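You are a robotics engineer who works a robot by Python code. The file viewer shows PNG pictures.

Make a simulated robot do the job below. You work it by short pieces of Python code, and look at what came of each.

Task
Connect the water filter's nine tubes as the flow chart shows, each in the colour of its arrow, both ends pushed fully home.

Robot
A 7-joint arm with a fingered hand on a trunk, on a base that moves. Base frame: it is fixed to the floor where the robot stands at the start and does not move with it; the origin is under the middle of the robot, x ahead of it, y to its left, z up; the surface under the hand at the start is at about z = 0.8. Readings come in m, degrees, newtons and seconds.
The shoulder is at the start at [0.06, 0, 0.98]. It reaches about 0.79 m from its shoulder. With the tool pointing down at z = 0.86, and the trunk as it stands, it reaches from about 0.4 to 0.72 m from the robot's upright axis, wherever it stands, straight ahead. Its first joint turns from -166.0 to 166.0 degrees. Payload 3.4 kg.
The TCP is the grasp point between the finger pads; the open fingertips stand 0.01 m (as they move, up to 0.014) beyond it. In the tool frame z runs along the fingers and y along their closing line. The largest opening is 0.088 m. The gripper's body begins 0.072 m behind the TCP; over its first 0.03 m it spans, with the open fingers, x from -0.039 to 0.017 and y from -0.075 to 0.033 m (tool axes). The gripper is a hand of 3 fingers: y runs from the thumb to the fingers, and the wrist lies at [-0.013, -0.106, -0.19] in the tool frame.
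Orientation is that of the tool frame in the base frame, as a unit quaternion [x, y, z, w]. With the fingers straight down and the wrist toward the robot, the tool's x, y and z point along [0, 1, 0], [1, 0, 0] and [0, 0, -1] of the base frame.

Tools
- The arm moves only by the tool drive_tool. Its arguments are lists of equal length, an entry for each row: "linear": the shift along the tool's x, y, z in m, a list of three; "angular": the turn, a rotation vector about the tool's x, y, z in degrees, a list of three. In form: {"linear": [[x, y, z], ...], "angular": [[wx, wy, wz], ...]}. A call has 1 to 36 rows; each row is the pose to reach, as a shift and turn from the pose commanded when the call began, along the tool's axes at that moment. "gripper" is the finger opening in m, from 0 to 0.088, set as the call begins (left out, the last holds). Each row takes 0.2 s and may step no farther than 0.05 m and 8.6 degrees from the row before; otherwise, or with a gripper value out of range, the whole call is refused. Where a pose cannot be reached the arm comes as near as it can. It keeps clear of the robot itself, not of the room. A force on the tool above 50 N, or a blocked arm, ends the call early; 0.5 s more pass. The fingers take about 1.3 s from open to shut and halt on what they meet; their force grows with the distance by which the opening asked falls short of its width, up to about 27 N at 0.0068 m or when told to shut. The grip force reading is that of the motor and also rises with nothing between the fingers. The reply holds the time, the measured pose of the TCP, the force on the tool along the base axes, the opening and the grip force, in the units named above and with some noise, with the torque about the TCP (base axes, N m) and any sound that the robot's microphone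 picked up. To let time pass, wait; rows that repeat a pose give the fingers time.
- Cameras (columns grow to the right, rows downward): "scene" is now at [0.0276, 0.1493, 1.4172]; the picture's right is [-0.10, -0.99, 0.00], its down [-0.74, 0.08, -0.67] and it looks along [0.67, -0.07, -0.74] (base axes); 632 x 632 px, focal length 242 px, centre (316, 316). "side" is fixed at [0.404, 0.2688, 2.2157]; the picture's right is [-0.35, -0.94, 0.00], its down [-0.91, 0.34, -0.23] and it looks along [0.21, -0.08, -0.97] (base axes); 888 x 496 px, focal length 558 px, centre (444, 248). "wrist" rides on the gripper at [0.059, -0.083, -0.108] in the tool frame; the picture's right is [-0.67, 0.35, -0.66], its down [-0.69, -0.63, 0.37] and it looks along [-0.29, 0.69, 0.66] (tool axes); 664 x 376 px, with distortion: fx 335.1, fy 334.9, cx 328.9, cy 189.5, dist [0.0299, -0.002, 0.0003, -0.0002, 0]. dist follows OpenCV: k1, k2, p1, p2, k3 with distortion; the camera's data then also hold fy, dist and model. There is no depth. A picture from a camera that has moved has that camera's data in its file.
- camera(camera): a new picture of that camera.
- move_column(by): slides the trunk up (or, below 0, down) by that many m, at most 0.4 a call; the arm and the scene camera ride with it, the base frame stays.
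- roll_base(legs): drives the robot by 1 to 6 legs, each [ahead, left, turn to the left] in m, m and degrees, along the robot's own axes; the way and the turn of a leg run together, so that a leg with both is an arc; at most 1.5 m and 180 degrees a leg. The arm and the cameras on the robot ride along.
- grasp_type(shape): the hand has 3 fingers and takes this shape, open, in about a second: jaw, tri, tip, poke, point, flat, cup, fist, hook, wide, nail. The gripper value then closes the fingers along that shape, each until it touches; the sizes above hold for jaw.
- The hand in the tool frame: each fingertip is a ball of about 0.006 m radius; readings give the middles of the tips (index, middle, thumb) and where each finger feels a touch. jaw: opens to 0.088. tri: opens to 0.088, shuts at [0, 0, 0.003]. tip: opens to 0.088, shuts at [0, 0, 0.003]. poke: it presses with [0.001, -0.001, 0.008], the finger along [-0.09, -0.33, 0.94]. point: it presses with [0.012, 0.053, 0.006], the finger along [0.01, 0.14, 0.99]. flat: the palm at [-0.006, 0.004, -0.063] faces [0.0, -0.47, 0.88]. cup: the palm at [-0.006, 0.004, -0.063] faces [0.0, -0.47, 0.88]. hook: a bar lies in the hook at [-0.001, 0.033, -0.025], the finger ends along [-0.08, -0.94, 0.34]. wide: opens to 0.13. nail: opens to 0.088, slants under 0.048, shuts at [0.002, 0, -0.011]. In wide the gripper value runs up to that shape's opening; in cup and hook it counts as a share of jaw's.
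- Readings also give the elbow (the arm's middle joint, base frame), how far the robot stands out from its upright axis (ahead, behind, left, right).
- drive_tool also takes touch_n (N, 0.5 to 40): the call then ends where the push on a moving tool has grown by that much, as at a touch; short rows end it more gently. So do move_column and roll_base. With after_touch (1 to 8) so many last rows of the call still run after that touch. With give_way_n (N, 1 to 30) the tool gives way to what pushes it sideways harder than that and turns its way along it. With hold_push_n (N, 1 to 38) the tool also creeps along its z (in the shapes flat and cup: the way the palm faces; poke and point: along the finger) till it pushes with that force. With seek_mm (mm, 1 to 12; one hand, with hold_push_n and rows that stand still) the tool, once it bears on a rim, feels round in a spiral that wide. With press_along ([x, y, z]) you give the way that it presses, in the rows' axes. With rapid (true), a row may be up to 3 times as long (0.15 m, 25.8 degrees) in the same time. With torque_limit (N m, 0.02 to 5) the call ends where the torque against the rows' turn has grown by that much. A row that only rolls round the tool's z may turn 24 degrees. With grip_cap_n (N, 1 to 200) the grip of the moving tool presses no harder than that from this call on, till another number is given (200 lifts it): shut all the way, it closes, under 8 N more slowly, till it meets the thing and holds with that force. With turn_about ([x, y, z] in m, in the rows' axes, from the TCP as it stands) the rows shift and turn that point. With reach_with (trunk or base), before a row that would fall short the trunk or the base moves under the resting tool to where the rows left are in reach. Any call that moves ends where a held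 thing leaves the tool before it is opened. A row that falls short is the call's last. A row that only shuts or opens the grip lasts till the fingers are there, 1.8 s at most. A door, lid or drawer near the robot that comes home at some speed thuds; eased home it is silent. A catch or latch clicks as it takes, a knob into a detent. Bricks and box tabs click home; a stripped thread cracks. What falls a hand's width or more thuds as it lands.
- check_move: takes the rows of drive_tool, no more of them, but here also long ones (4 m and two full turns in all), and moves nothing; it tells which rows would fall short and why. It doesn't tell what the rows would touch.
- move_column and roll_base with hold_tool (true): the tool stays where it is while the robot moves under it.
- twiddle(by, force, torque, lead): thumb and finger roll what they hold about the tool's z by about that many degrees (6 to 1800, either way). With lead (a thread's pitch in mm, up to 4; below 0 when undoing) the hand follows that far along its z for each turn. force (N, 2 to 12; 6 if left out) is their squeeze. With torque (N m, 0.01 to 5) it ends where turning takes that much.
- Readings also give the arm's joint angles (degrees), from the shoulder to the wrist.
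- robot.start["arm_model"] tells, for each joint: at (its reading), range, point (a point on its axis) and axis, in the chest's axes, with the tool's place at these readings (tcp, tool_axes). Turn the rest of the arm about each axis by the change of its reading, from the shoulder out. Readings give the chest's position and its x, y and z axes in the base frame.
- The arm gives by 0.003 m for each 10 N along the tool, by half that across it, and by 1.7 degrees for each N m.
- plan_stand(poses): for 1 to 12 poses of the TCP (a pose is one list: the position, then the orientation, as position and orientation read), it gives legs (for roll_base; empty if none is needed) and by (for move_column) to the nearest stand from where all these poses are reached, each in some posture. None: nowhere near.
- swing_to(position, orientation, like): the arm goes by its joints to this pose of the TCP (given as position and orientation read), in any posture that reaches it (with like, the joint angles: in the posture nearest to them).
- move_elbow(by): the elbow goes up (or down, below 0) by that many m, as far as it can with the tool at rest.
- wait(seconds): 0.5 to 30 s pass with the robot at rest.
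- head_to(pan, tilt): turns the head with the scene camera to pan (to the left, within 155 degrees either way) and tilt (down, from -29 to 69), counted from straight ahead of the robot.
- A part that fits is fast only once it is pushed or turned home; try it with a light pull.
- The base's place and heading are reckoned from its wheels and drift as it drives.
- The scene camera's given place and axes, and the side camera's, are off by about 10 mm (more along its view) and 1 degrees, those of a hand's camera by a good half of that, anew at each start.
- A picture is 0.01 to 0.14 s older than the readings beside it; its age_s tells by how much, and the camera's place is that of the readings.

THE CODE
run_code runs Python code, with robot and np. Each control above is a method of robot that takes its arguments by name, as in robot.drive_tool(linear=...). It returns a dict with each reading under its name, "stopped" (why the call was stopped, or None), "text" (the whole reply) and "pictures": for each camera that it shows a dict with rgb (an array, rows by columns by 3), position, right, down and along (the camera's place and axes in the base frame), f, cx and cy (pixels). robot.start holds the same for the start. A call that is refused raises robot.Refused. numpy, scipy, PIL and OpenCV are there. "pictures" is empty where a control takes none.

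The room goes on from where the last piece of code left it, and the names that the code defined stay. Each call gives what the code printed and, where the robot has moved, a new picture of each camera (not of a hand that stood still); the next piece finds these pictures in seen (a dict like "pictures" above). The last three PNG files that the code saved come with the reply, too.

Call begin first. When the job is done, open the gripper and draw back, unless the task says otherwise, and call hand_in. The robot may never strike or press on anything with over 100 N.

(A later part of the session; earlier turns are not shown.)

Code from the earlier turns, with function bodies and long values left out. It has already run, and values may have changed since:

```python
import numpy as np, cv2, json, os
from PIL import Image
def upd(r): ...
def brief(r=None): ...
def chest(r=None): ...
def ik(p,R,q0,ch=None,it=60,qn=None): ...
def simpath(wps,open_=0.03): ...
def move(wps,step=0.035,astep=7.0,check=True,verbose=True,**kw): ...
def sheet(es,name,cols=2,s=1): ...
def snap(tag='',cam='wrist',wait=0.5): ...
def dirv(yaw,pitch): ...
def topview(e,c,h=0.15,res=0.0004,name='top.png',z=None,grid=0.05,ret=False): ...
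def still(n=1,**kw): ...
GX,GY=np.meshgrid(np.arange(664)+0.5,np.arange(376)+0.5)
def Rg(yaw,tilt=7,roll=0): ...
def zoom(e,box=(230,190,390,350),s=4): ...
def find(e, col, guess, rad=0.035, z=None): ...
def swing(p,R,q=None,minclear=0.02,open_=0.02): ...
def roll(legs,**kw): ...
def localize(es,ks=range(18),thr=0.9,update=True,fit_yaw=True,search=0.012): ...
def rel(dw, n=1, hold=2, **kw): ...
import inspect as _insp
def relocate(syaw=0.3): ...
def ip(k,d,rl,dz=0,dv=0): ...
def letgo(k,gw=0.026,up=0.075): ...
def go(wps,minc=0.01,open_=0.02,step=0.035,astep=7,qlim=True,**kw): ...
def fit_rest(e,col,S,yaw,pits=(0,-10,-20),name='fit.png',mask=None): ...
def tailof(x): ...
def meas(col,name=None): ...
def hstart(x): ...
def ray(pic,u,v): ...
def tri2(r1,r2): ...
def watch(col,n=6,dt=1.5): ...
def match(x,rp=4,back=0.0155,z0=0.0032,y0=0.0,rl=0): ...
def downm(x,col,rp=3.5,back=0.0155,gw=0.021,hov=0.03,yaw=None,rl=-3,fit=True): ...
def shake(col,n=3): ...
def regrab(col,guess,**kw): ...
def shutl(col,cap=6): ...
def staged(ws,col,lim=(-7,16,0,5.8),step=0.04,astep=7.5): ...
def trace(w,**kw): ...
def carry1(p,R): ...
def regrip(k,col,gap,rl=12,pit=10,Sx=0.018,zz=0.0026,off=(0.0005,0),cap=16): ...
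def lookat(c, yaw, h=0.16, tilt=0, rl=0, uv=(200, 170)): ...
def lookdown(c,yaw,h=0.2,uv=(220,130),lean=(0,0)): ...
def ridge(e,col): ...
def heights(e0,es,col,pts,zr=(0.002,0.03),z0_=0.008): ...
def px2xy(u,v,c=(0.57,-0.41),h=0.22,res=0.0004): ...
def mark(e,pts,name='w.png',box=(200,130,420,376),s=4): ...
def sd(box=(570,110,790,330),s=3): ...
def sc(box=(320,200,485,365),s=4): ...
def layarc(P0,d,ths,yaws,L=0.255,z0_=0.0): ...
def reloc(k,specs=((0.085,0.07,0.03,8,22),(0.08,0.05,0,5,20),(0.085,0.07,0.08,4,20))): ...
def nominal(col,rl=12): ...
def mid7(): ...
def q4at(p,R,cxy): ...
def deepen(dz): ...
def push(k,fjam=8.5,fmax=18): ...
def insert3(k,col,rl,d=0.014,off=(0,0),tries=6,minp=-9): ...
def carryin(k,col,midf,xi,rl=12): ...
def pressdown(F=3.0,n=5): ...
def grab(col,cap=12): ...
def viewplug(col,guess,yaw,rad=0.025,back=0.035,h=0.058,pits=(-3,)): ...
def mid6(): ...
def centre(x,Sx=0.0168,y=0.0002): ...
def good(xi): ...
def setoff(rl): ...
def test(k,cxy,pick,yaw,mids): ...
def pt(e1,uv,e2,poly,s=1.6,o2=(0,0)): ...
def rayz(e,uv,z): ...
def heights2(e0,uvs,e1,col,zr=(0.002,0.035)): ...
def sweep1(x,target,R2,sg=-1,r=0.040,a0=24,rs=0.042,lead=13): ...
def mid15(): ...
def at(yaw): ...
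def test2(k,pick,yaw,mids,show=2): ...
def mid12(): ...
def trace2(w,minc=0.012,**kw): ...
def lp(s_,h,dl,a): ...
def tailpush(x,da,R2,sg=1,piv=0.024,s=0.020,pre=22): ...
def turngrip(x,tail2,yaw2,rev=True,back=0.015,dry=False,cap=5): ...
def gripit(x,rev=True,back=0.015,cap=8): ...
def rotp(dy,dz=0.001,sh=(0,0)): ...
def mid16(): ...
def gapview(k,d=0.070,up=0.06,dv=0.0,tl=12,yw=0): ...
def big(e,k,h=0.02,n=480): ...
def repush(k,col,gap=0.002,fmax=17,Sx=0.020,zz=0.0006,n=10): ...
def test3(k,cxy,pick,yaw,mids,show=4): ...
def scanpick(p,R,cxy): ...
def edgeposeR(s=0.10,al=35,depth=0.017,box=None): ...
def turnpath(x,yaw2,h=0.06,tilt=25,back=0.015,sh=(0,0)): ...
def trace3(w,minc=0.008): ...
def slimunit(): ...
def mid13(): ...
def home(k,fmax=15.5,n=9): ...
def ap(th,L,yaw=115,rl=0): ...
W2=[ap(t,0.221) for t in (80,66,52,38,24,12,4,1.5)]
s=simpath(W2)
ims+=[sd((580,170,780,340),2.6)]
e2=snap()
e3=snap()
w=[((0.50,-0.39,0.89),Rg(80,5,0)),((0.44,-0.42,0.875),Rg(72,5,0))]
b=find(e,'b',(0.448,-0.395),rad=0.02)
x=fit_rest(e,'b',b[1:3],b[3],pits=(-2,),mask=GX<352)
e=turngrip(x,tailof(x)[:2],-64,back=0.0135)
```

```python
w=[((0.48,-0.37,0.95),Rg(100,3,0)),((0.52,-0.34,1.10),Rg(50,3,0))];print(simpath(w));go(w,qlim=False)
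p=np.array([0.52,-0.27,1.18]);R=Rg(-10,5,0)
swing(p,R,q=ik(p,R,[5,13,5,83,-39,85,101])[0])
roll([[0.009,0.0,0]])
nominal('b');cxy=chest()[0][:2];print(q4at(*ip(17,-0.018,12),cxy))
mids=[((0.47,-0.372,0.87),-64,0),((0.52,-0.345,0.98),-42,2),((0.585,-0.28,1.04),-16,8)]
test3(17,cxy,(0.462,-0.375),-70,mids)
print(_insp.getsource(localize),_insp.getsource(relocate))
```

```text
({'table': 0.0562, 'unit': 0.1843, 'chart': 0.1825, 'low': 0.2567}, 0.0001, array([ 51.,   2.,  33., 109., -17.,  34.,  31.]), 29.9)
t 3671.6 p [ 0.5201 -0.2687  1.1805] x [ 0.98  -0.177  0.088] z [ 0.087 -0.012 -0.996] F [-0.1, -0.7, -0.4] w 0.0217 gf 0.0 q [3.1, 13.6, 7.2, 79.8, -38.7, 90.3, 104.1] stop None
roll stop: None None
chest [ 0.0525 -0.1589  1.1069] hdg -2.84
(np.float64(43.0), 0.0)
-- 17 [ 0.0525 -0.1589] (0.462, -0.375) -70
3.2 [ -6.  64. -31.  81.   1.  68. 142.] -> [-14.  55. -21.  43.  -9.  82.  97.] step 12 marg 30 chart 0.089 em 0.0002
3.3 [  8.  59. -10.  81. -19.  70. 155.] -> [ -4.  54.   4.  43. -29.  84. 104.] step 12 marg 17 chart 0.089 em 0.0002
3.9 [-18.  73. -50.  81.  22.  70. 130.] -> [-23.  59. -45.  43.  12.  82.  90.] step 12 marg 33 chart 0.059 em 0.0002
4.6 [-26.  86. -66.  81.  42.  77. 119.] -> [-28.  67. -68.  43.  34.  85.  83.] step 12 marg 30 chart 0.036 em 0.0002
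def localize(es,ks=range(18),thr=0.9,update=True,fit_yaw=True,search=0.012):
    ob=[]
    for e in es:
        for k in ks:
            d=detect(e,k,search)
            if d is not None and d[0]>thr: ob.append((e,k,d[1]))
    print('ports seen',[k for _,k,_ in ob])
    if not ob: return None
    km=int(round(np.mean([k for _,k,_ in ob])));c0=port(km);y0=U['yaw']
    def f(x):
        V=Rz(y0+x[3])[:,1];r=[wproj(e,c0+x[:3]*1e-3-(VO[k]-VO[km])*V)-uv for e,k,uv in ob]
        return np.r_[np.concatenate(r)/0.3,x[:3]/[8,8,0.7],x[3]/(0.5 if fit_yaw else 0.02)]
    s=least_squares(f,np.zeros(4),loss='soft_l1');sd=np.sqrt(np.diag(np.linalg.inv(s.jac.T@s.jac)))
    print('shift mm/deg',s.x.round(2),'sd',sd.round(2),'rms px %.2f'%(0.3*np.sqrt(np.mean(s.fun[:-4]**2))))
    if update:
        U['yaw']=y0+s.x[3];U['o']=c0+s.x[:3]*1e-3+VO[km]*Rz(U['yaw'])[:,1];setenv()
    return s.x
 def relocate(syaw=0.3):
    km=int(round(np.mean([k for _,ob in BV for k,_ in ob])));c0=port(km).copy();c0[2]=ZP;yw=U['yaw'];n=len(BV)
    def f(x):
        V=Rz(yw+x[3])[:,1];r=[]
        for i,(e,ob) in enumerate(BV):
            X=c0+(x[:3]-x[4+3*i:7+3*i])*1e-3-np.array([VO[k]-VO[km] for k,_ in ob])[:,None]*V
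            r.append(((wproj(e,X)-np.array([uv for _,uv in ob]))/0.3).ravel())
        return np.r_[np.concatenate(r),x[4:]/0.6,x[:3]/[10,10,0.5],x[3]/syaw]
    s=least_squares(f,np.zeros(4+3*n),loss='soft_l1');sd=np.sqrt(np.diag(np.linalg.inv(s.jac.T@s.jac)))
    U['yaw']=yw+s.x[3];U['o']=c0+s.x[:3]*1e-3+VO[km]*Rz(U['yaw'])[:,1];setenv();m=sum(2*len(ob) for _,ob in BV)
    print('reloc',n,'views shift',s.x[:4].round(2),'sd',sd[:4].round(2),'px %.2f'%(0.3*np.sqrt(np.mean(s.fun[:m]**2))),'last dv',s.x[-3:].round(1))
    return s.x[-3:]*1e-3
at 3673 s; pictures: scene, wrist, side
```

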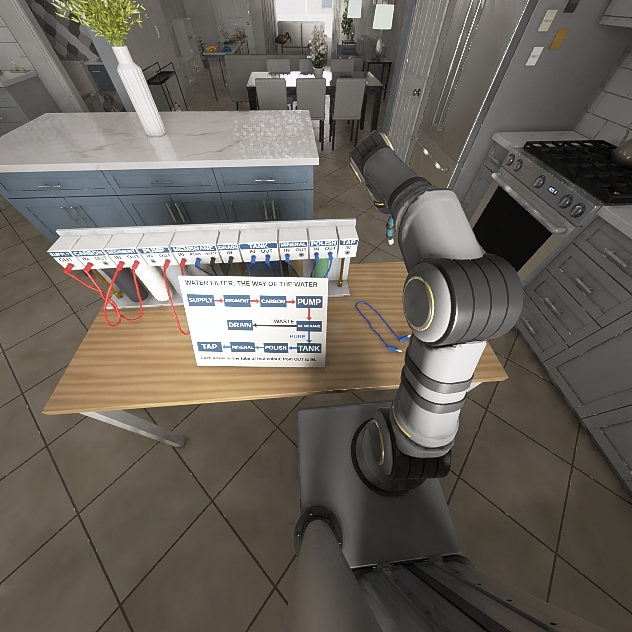

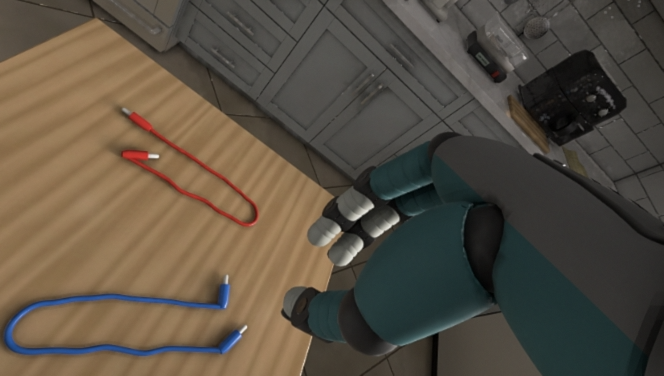

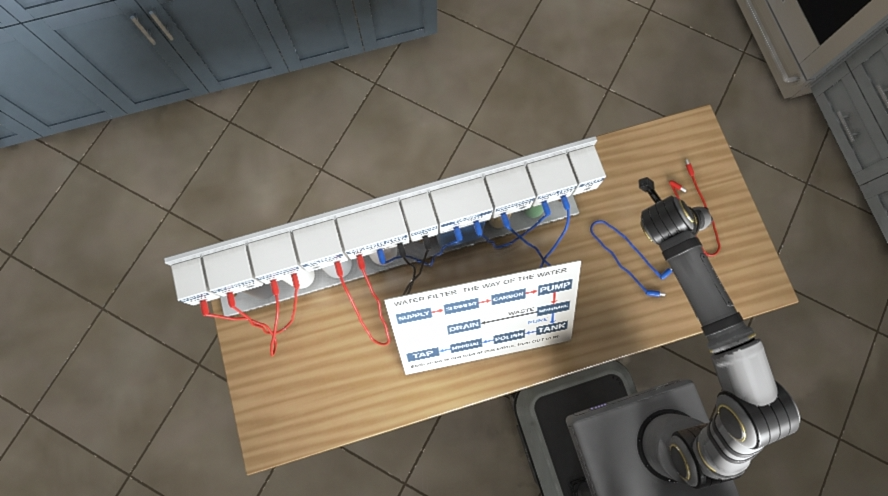

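```python
p=np.array([0.54,-0.22,1.17]);R=Rg(-5,8,0)
swing(p,R,q=ik(p,R,[-15,15,-15,80,-30,85,98])[0])
reloc(17,specs=((0.085,0.07,0.13,8,22),(0.085,0.07,0.05,8,22),(0.08,0.06,-0.02,5,20),(0.10,0.04,0.02,-3,20)))
nominal('b')
def mid17(): return [((0.47,-0.372,0.87),Rg(-64,4,0)),((0.52,-0.345,0.98),Rg(-42,4,2)),((0.585,-0.28,1.04),Rg(-16,4,8)),ip(17,0.04,12,0.010,-0.01)]
go([ip(17,0.06,12,0.04)],minc=0.006,qlim=False)
trace3(mid17()[::-1])
x,e=viewplug('b',(0.467,-0.39),-70,rad=0.012,back=0.025,h=0.05);brief()
```

```text
t 3674.6 p [ 0.5391 -0.2206  1.1689] x [ 0.987 -0.089  0.136] z [ 0.135 -0.01  -0.991] F [-0.5, -0.2, 0.2] w 0.0217 gf 0.0 q [-19.8, 12.6, -11.7, 83.5, -35.2, 85.5, 106.5] stop None
ports seen [17]
shift mm/deg [-0.04  2.44 -0.01  0.  ] sd [0.37 0.38 0.7  0.02] rms px 0.00
ports seen [14, 17]
shift mm/deg [-0.39 -0.41 -0.04  0.  ] sd [0.21 0.2  0.41 0.02] rms px 0.06
[14, 17]
[17]
[17]
[17]
reloc 4 views shift [ 0.15 -0.25  0.07  0.05] sd [0.38 0.39 0.42 0.11] px 0.03 last dv [ 0.1  0.2 -0. ]
[-0.0002  0.0018  0.0001] [ 0.6922 -0.1968  1.0217] -3.418158543227041
[ 0.619 -0.203  1.036] [-11.7, 35.6, -9.0, 71.8, -21.0, 73.0, 104.6] {'table': 0.2234, 'unit': 0.0604, 'chart': 0.0861, 'low': 0.0928} t 3687.2
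[ 0.585 -0.28   1.04 ] [-8.2, 32.3, -14.2, 77.1, -22.7, 74.0, 107.1] {'table': 0.2336, 'unit': 0.0791, 'chart': 0.1299, 'low': 0.1515} t 3688.4
[ 0.52  -0.345  0.98 ] [-6.8, 37.0, -21.0, 85.3, -20.5, 74.8, 127.4] {'table': 0.1733, 'unit': 0.0914, 'chart': 0.1207, 'low': 0.184} t 3689.7
[ 0.47  -0.372  0.87 ] [-1.6, 50.7, -22.8, 86.5, -11.3, 69.9, 141.5] {'table': 0.0664, 'unit': 0.0913, 'chart': 0.1177, 'low': 0.1574} t 3691.0
[  1.7638   0.4675  -0.3905 -72.    ]
  [  0.4671  -0.3909   0.8062 -73.5379   0.5897] -> [  0.4673  -0.3905   0.8066 -77.8362  -5.2237] res 0.38 w 0.83 c 33.0 low -0.2
in hand S [20.4 -0.2 45.5] yaw 7.9 pitch 10.4
t 3692.1 p [ 0.4595 -0.3673  0.8503] x [ 0.34  -0.936  0.09 ] z [ 0.031 -0.085 -0.996] F [-0.1, -0.1, 0.2] w 0.0217 gf 0.2 q [-1.8, 53.5, -22.9, 87.1, -8.4, 69.0, 147.0] stop None
at 3692 s; pictures: scene, wrist, side, a.png, fit.png
```

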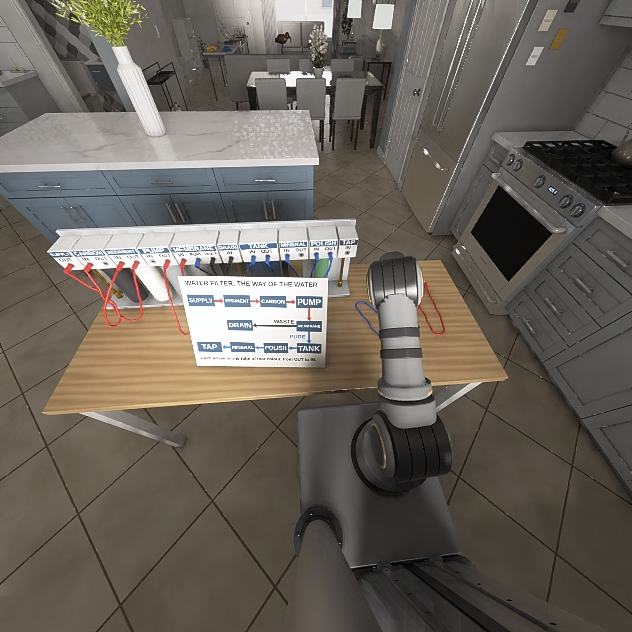

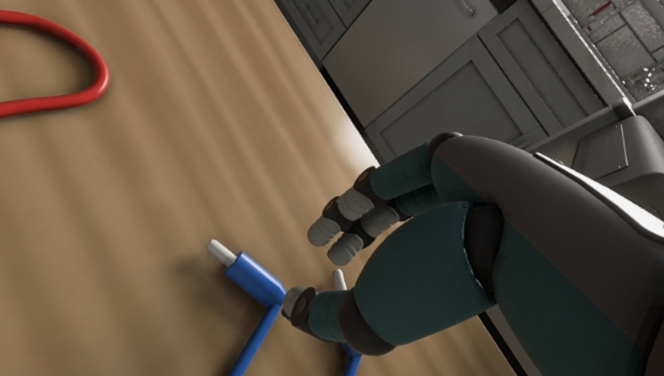

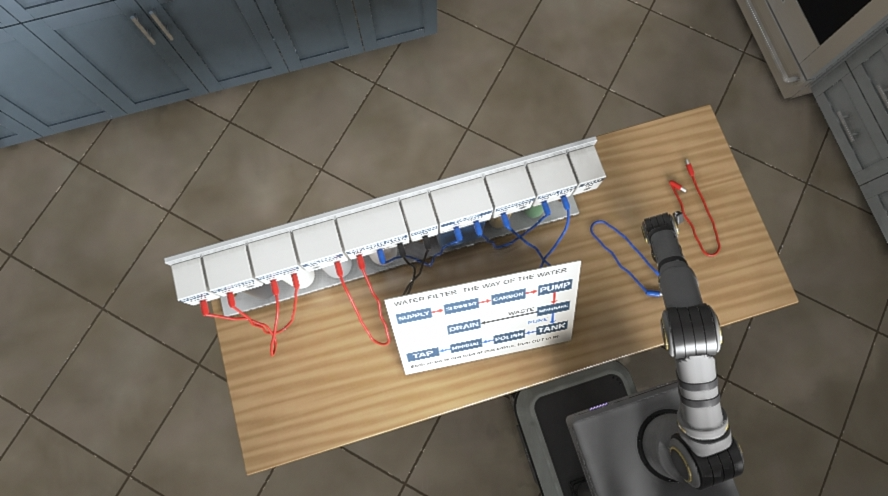

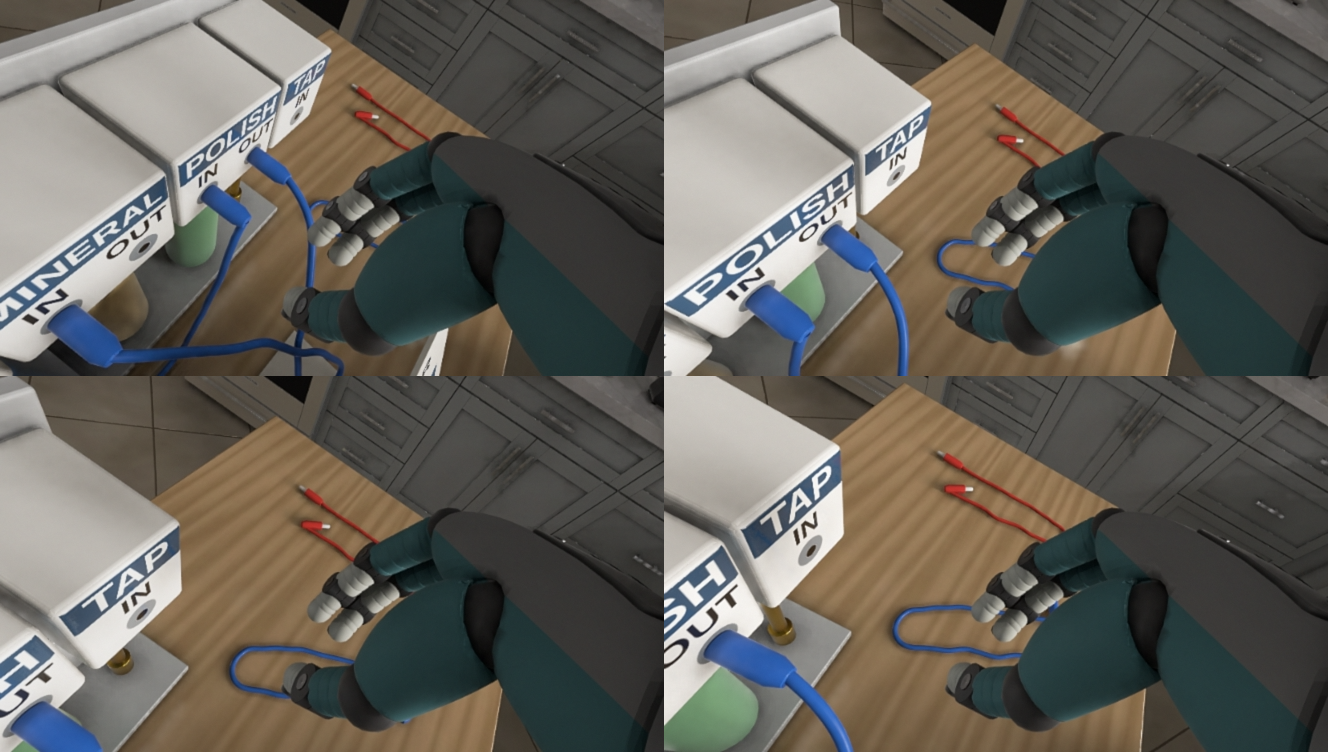

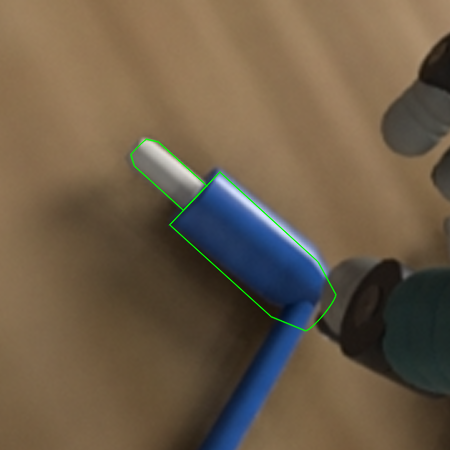

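```python
x=np.array([0.4673,-0.3905,0.8068,-72,0.])
x=downm(x,'b',rp=5.5,rl=-1.5,gw=0.020,back=0.0162); centre(x); pressdown(3.0); xi=grab('b');print(xi,good(xi));brief()
if good(xi): carryin(17,'b',mid17,xi)
```

```text
down z 0.8107 q [0.2, 62.5, -22.4, 79.6, -6.6, 69.4, 148.8] touch [None, [-0.0118, 0.0126, 0.0099], None]
  [  0.4671  -0.3915   0.8062 -57.3815  16.4689] -> [  0.4675  -0.391    0.8069 -71.4509  -0.1988] res 0.40 w 0.80 c 29.4 low 0.1
in hand S [14.7 -0.6  4.8] yaw -0.7 pitch 5.8
z 0.8120 touch
pressed 3.4 z 0.8110 [None, [-0.0131, 0.0141, 0.0083], [-0.0034, -0.0179, 0.0088]]
press [-0.35, -0.12, 5.87] [[0.0046, 0.0074, 0.0031], [-0.0097, 0.0083, 0.0062], [0.0002, -0.0082, 0.0042]]
  ih tip [32.4 -0.1  5.6] yaw -0.3 pitch 4.1 z0 3.3 Sx 17.4 ty -0.7 y0 0.1 zt 3.0 res 0.33 w 0.75
z0 3.30
[ 0.0174 -0.      0.0046 -0.3083  4.1109] True
t 3706.6 p [ 0.4628 -0.3732  0.814 ] x [ 0.306 -0.947  0.099] z [ 0.005 -0.102 -0.995] F [-0.4, 1.4, 0.0] w 0.0091 gf 11.6 q [-0.3, 61.8, -22.5, 80.2, -6.5, 69.6, 148.9] stop None
3709.9 [-14.1, 35.7, -12.7, 71.5, -18.4, 73.2, 101.7] [[0.0058, 0.0069, 0.0028], [-0.0097, 0.0074, 0.0024], [-0.0007, -0.0072, 0.0032]] None
  t 3711.0 tip [32.7 -0.9  6.4] yaw -1.6 pitch 5.8 z0 3.1 Sx 17.8 res 0.28 w 0.82 rate 0.31
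  t 3712.5 tip [32.9 -1.5  6. ] yaw -2.7 pitch 4.9 z0 3.2 Sx 18.0 res 0.23 w 0.93 rate -0.31
  try 0 off [0. 0.] t 3715.8 tip [ 0.8 -2.3 -0.9] F 0.6 stop
  t 3717.8 tip [32.8 -2.8  5.3] yaw -4.9 pitch 3.5 z0 3.3 Sx 17.9 res 0.24 w 0.93 rate -0.28
  try 1 off [1.  1.5] t 3722.0 tip [6.8 0.1 1.8] F 0.2 stop
 tip [ 7.3 -0.3  1.9] F [-4.2 -0.3  0.4] gf 15.8 heard None tx [5.6, -7.9, -0.8] 
 tip [ 6.7 -1.6  1. ] F [-3.3 -0.7  0.2] gf 16.0 heard None tx [5.4, -9.1, -1.2] 
 tip [9.7 0.2 1.1] F [-4.  -0.3  0.1] gf 16.4 heard None tx [4.7, -9.7, 1.1] 
 tip [10.8  0.5  1.6] F [-5.6 -0.   0.4] gf 16.0 heard None tx [4.7, -9.4, -0.5] 
 tip [12.  -0.2  1.1] F [-7.6 -0.1 -0.7] gf 16.1 heard None tx [4.9, -9.3, 0.2] 
 tip [11.5 -0.4  0.6] F [-10.7  -0.6  -1.2] gf 16.1 heard None tx [4.3, -9.2, -1.5] 
 tip [12.5 -0.6  1.1] F [-12.3   0.7  -0.6] gf 16.0 heard None tx [5.0, -9.3, -1.4] 
 tip [13.5 -0.7  0.7] F [-14.5  -0.1  -0.7] gf 15.7 heard None tx [5.0, -9.2, -0.8] 
 tip [17.7  0.1  1.7] F [-11.6   0.   -0.1] gf 16.1 heard snap tx [5.6, -8.4, -0.1] 
snap
more tip [18.1  0.2  1.6] F [-14.5  -0.3  -0.7] gf 15.6 heard None tx [4.8, -8.1, -0.3] 
pull tip [14.3 -0.4 -0.4] F [ 4.3  0.7 -0.4] gf 16.0 heard None tx [5.3, -7.5, 1.4] 
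done
at 3735 s; pictures: scene, wrist, side, fit.png, ih.png, a.png
```

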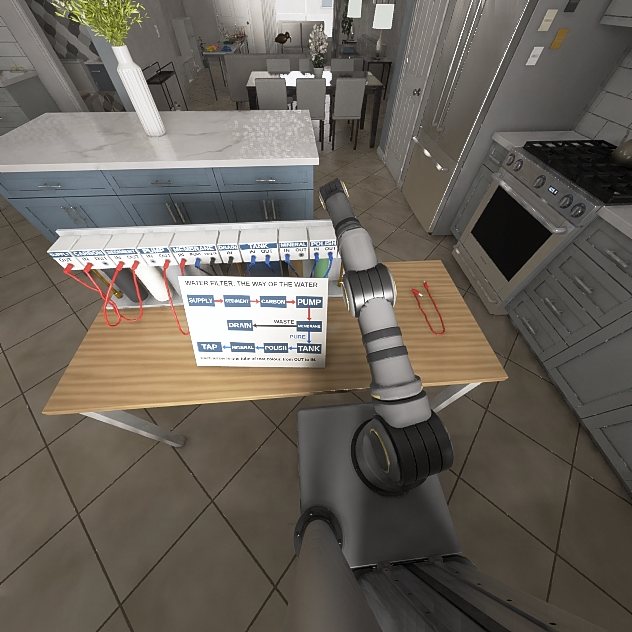

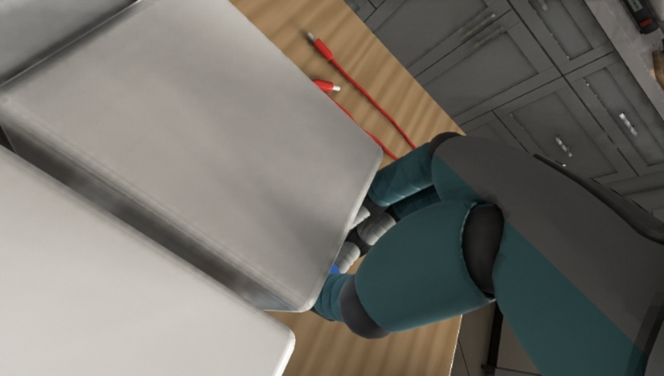

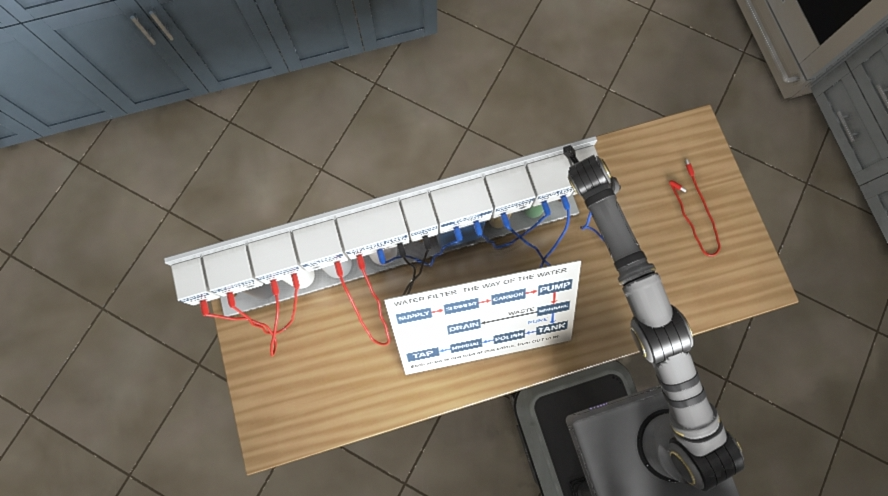

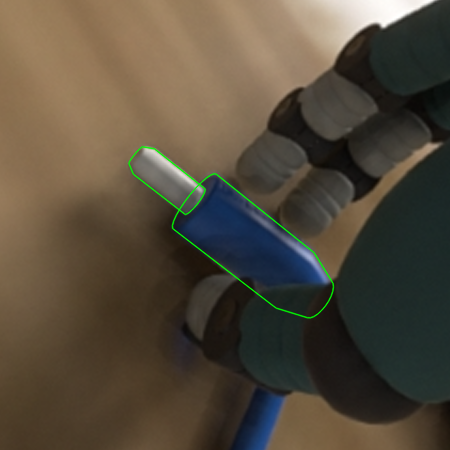

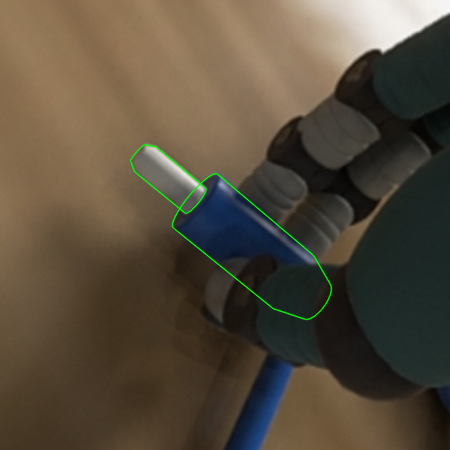

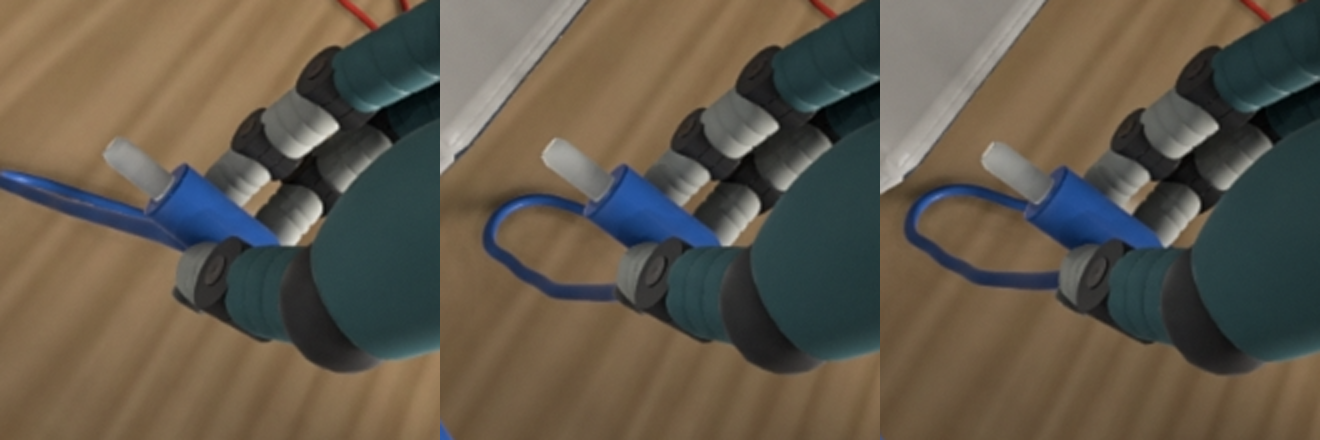

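```python
home(17);letgo(17,gw=0.022,up=0.05)
e=gapview(17,d=0.062,up=0.05,dv=0.03,tl=7);Image.fromarray(np.hstack([big(e,17),big(e,16)])).save('a.png')
p,R=lookdown((0.48,-0.31),55,h=0.22,uv=(190,170));print(p)
w=[((0.58,-0.22,1.12),Rg(0,8,5)),((0.50,-0.36,1.04),Rg(30,3,0)),(p,R)];print(simpath(w))
go(w,qlim=False);e0=snap();topview(e0,(0.50,-0.30),h=0.14,res=0.00035);brief()
```

```text
tip [15.7  0.6  0.6] F [-2.3 -1.1 -1.6] gf 16.0 heard None tx [5.6, -9.5, 1.8] 
 tip [17.7  0.2  0.7] F [-7.4  0.3 -0.4] gf 16.3 heard None tx [5.2, -9.3, 0.0] 
 tip [19.1 -0.7  0.7] F [-10.    0.4  -0.5] gf 16.4 heard None tx [4.6, -10.5, -0.9] 
 tip [19.5 -1.3  1.1] F [-12.7   0.3  -2.1] gf 15.6 heard None tx [5.3, -9.8, -1.8] 
 tip [21.   0.3  1. ] F [-14.3   0.6  -0.3] gf 16.5 heard None tx [5.0, -9.5, -2.4] 
 tip [21.3  0.5  0.6] F [-15.6   0.5   0.1] gf 15.9 heard None tx [5.2, -10.2, -1.9] 
 tip [18.8 -1.1 -0.1] F [-8.   0.2  0.9] gf 15.6 heard None tx [4.9, -9.7, -0.6] 
cam to face 0.0143
[ 0.4479 -0.3672  0.892 ]
({'table': 0.0758, 'unit': 0.0612, 'chart': 0.0837, 'low': 0.1193}, 0.0, array([ 20.,  33., -11., 103.,   6.,  41.,  -2.]), 29.8)
t 3750.2 p [ 0.4452 -0.3651  0.8925] x [ 0.569  0.821 -0.04 ] z [-0.471  0.285 -0.835] F [-0.4, -0.3, 0.4] w 0.021 gf 0.0 q [20.1, 32.4, -11.1, 104.2, 5.3, 40.4, -1.5] stop None
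at 3750 s; pictures: scene, wrist, side, a.png, top.png
```

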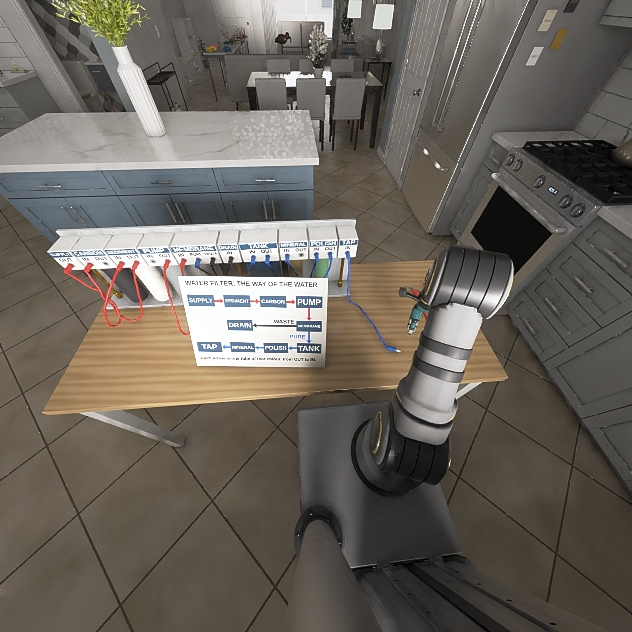

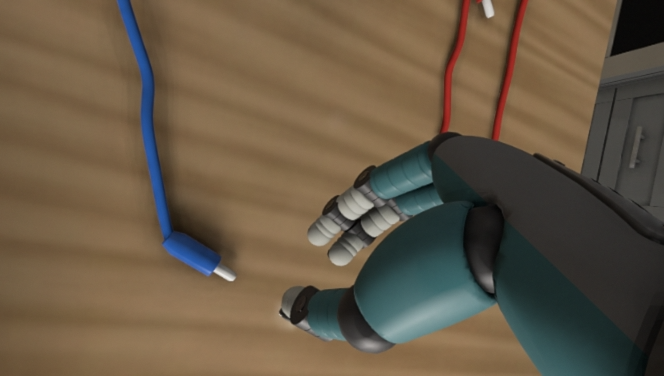

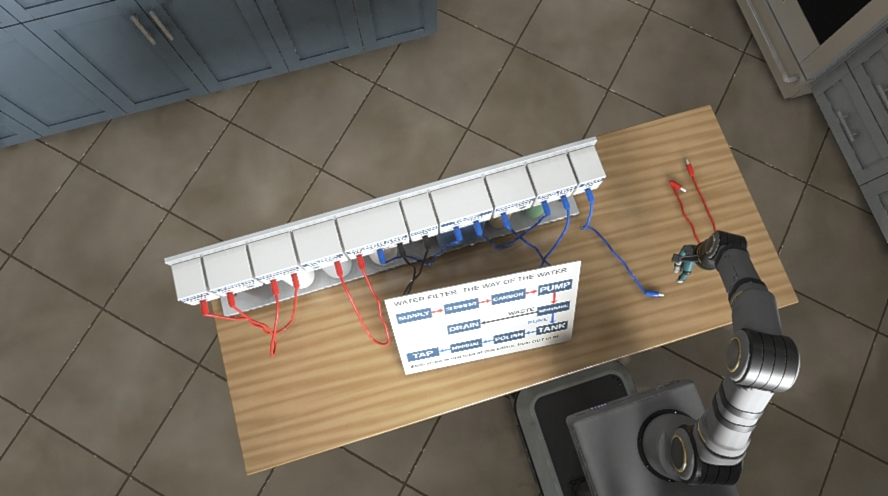

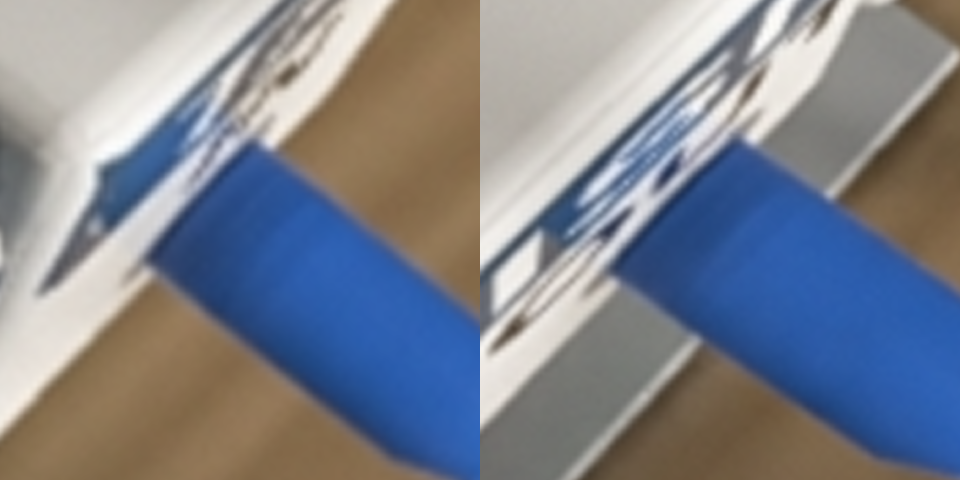

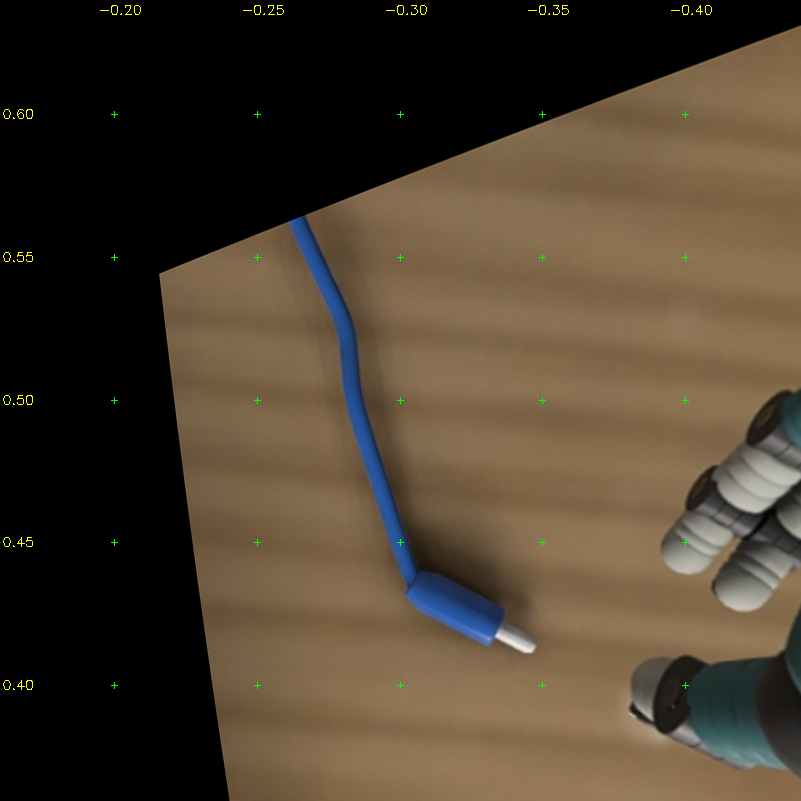

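```python
x,e=viewplug('b',(0.42,-0.335),64,rad=0.012,back=0.025,h=0.055);print(tailof(x));brief()
e=turngrip(x,tailof(x)[:2]+[0.003,-0.002],-58,back=0.0135)
topview(e,(0.44,-0.32),h=0.07,res=0.0002,grid=0.02);brief()
```

```text
[   1.8539    0.4215   -0.3345 -120.    ]
  [   0.4208   -0.3341    0.8083 -117.8628    0.2142] -> [   0.4212   -0.3345    0.8073 -117.9356    0.9785] res 0.43 w 0.96 c 26.6 low 0.0
in hand S [23.  -0.3 53.6] yaw -177.8 pitch -5.9
[ 0.4371 -0.3044  0.8067]
t 3752.9 p [ 0.4097 -0.3588  0.8581] x [0.433 0.897 0.087] z [ 0.032  0.081 -0.996] F [0.8, -0.4, -0.1] w 0.0211 gf 0.0 q [83.5, 31.9, 42.9, 139.0, 3.6, -15.4, -30.5] stop None
59.93556730140398 ({'table': 0.0045, 'unit': 0.2035, 'chart': 0.1352, 'low': 0.2531}, 0.0, array([ 90.,  66.,  55., 115., -33.,  21., -60.]), 5.8)
Traceback (most recent call last):
  File "code541", line 2, in <module>
    e=turngrip(x,tailof(x)[:2]+[0.003,-0.002],-58,back=0.0135)
  File "code484", line 8, in turngrip
    assert s[1]<0.002 and min(s[0].values())>0.002 and s[3]>8
           ^^^^^^^^^^^^^^^^^^^^^^^^^^^^^^^^^^^^^^^^^^^^^^^^^^
AssertionError
at 3753 s; pictures: scene, wrist, side, fit.png
```

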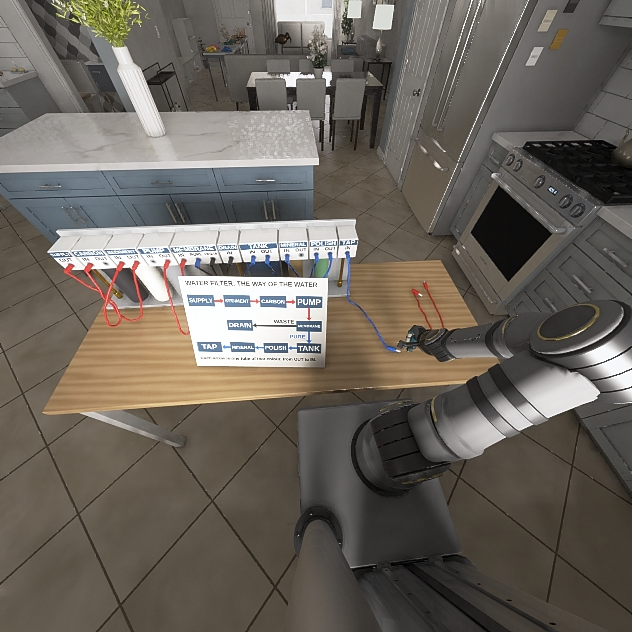

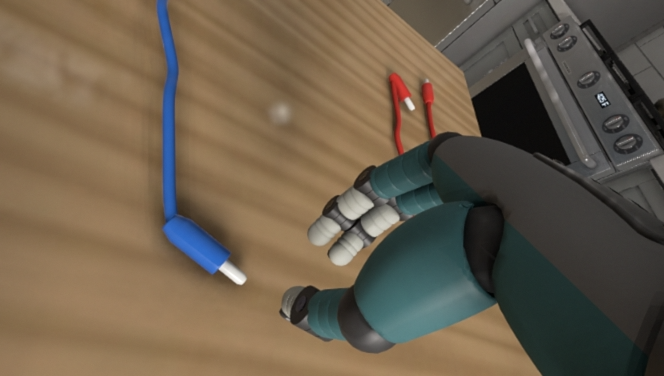

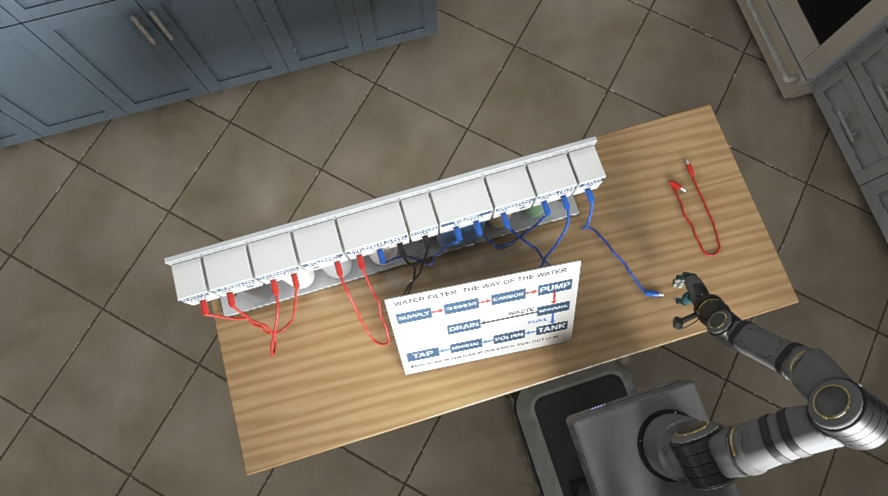

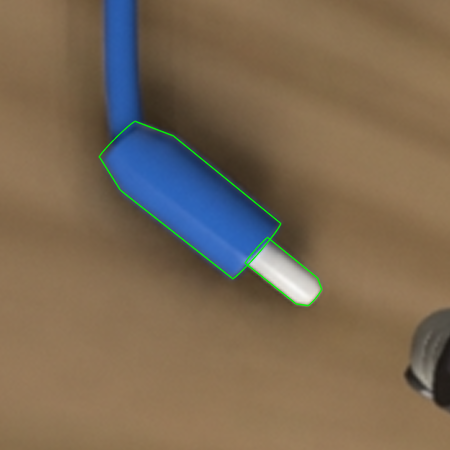

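```python
rel([0.02,-0.01,0.04],2,0)
roll([[-0.006,0,0],[0,0.125,0],[0.014,0,0]],hold_tool=True);brief()
x,e=viewplug('b',(0.421,-0.335),64,rad=0.02,back=0.025,h=0.055);print(tailof(x));brief()
turngrip(x,tailof(x)[:2]+[0.003,-0.002],-58,back=0.0135,dry=True)
```

```text
roll stop: None None
chest [ 0.0655 -0.0364  1.1068] hdg -2.90
t 3759.0 p [ 0.4317 -0.3721  0.8949] x [0.436 0.896 0.086] z [ 0.033  0.079 -0.996] F [0.3, -0.5, 0.7] w 0.0211 gf 0.0 q [93.3, 39.5, 44.0, 113.9, -2.2, 8.2, -36.4] stop None
[   1.8468    0.421    -0.336  -120.    ]
  [   0.4205   -0.3355    0.8076 -118.6684    1.6131] -> [   0.421    -0.3357    0.8067 -117.3251    0.0381] res 0.45 w 0.96 c 25.9 low -0.1
in hand S [20.1  2.1 48.1] yaw -178.5 pitch -5.0
[ 0.4366 -0.3055  0.8067]
t 3760.5 p [ 0.4089 -0.3564  0.8527] x [0.436 0.896 0.086] z [ 0.033  0.079 -0.996] F [-0.1, -0.7, 0.7] w 0.0211 gf 0.0 q [96.0, 44.4, 42.9, 118.8, -4.7, 0.9, -39.5] stop None
59.32506314693063 ({'table': 0.0045, 'unit': 0.2044, 'chart': 0.1373, 'low': 0.2542}, 0.0, array([ 94.,  75.,  57.,  91., -28.,  42., -77.]), 23.1)
at 3761 s; pictures: scene, wrist, side, fit.png
```

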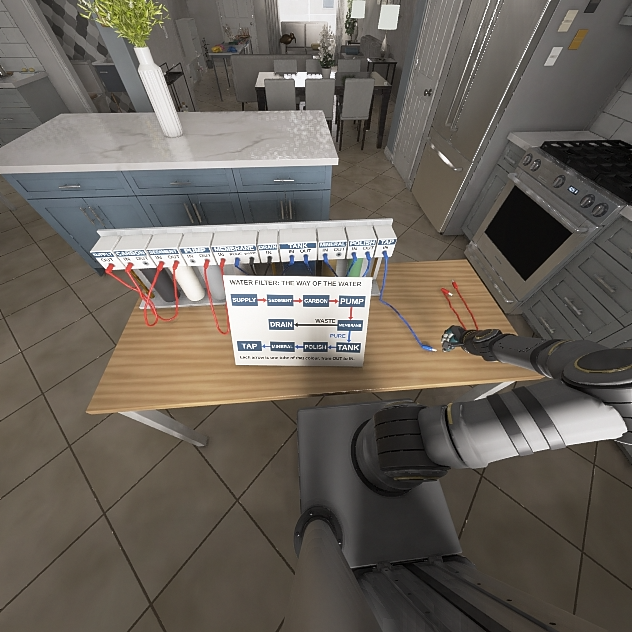

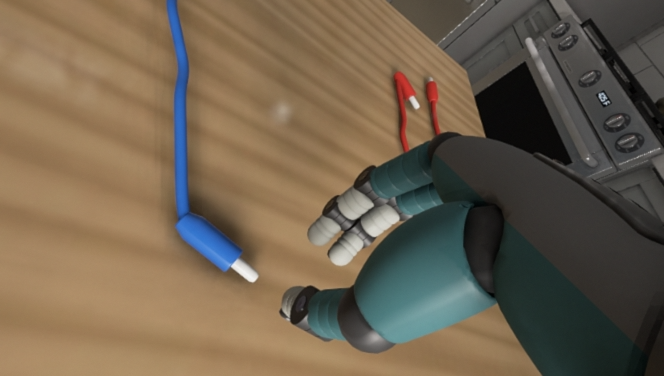

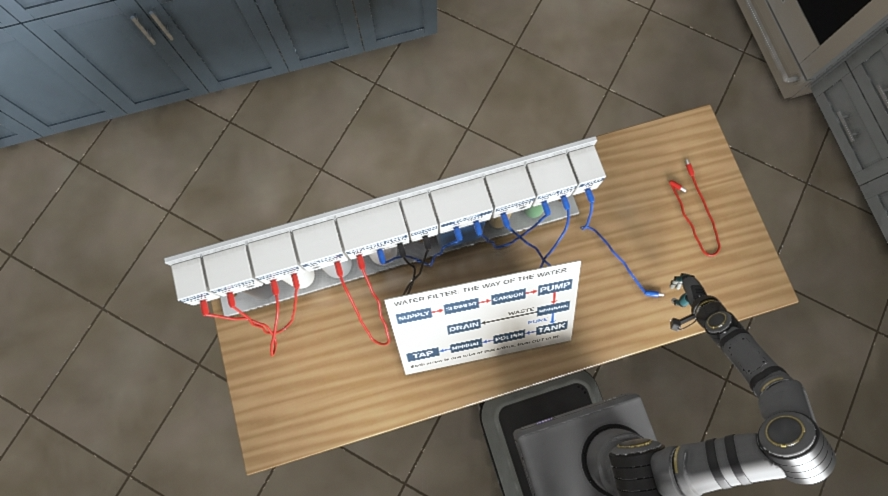

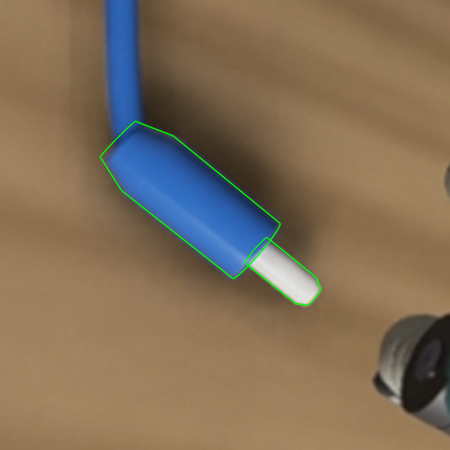

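```python
e=turngrip(x,tailof(x)[:2]+[0.003,-0.002],-59,back=0.0135)
topview(e,(0.44,-0.32),h=0.07,res=0.0002,grid=0.02);brief()
nominal('b');cxy=chest()[0][:2];print(q4at(*ip(14,-0.018,12),cxy))
mids=[((0.455,-0.32,0.87),-60,0),((0.505,-0.305,0.99),-46,0),((0.565,-0.255,1.09),-28,3),((0.615,-0.15,1.10),-12,9),((0.628,-0.075,1.075),-5,12)]
test3(14,cxy,(0.447,-0.323),-65,mids)
```

```text
58.32506314693063 ({'table': 0.0045, 'unit': 0.2049, 'chart': 0.1373, 'low': 0.2546}, 0.0, array([ 94.,  74.,  57.,  92., -28.,  41., -76.]), 23.1)
z 0.8111
[[0.0057, 0.0065, 0.003], [-0.0109, 0.0061, 0.0057], [-0.0006, -0.0096, 0.0021]] 0.0088
t 3775.2 p [ 0.4508 -0.3242  0.8408] x [-0.513  0.857  0.05 ] z [-0.026  0.043 -0.999] F [-0.2, 0.1, -0.7] w 0.0206 gf 0.1 q [95.4, 70.2, 58.5, 93.6, -25.5, 42.7, -74.7] stop None
(np.float64(44.0), 0.0)
-- 14 [ 0.0656 -0.0365] (0.447, -0.323) -65
2.6 [ 17.  58. -10.  84. -27.  63. 148.] -> [ -6.  53.   8.  44. -32.  86. 108.] step 12 marg 24 chart 0.060 em 0.0001
3.0 [  2.  63. -30.  84.  -6.  60. 135.] -> [-16.  54. -17.  44. -12.  83. 101.] step 12 marg 32 chart 0.038 em 0.0002
3.9 [-11.  73. -51.  84.  20.  62. 120.] -> [-27.  59. -46.  44.  13.  83.  93.] step 12 marg 32 chart 0.012 em 0.0002
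4.5 [ 32.  58.  11.  84. -45.  70. 158.] -> [  3.  56.  30.  44. -50.  90. 113.] step 12 marg 14 chart 0.060 em 0.0001
at 3775 s; pictures: scene, wrist, side, a.png, top.png
```

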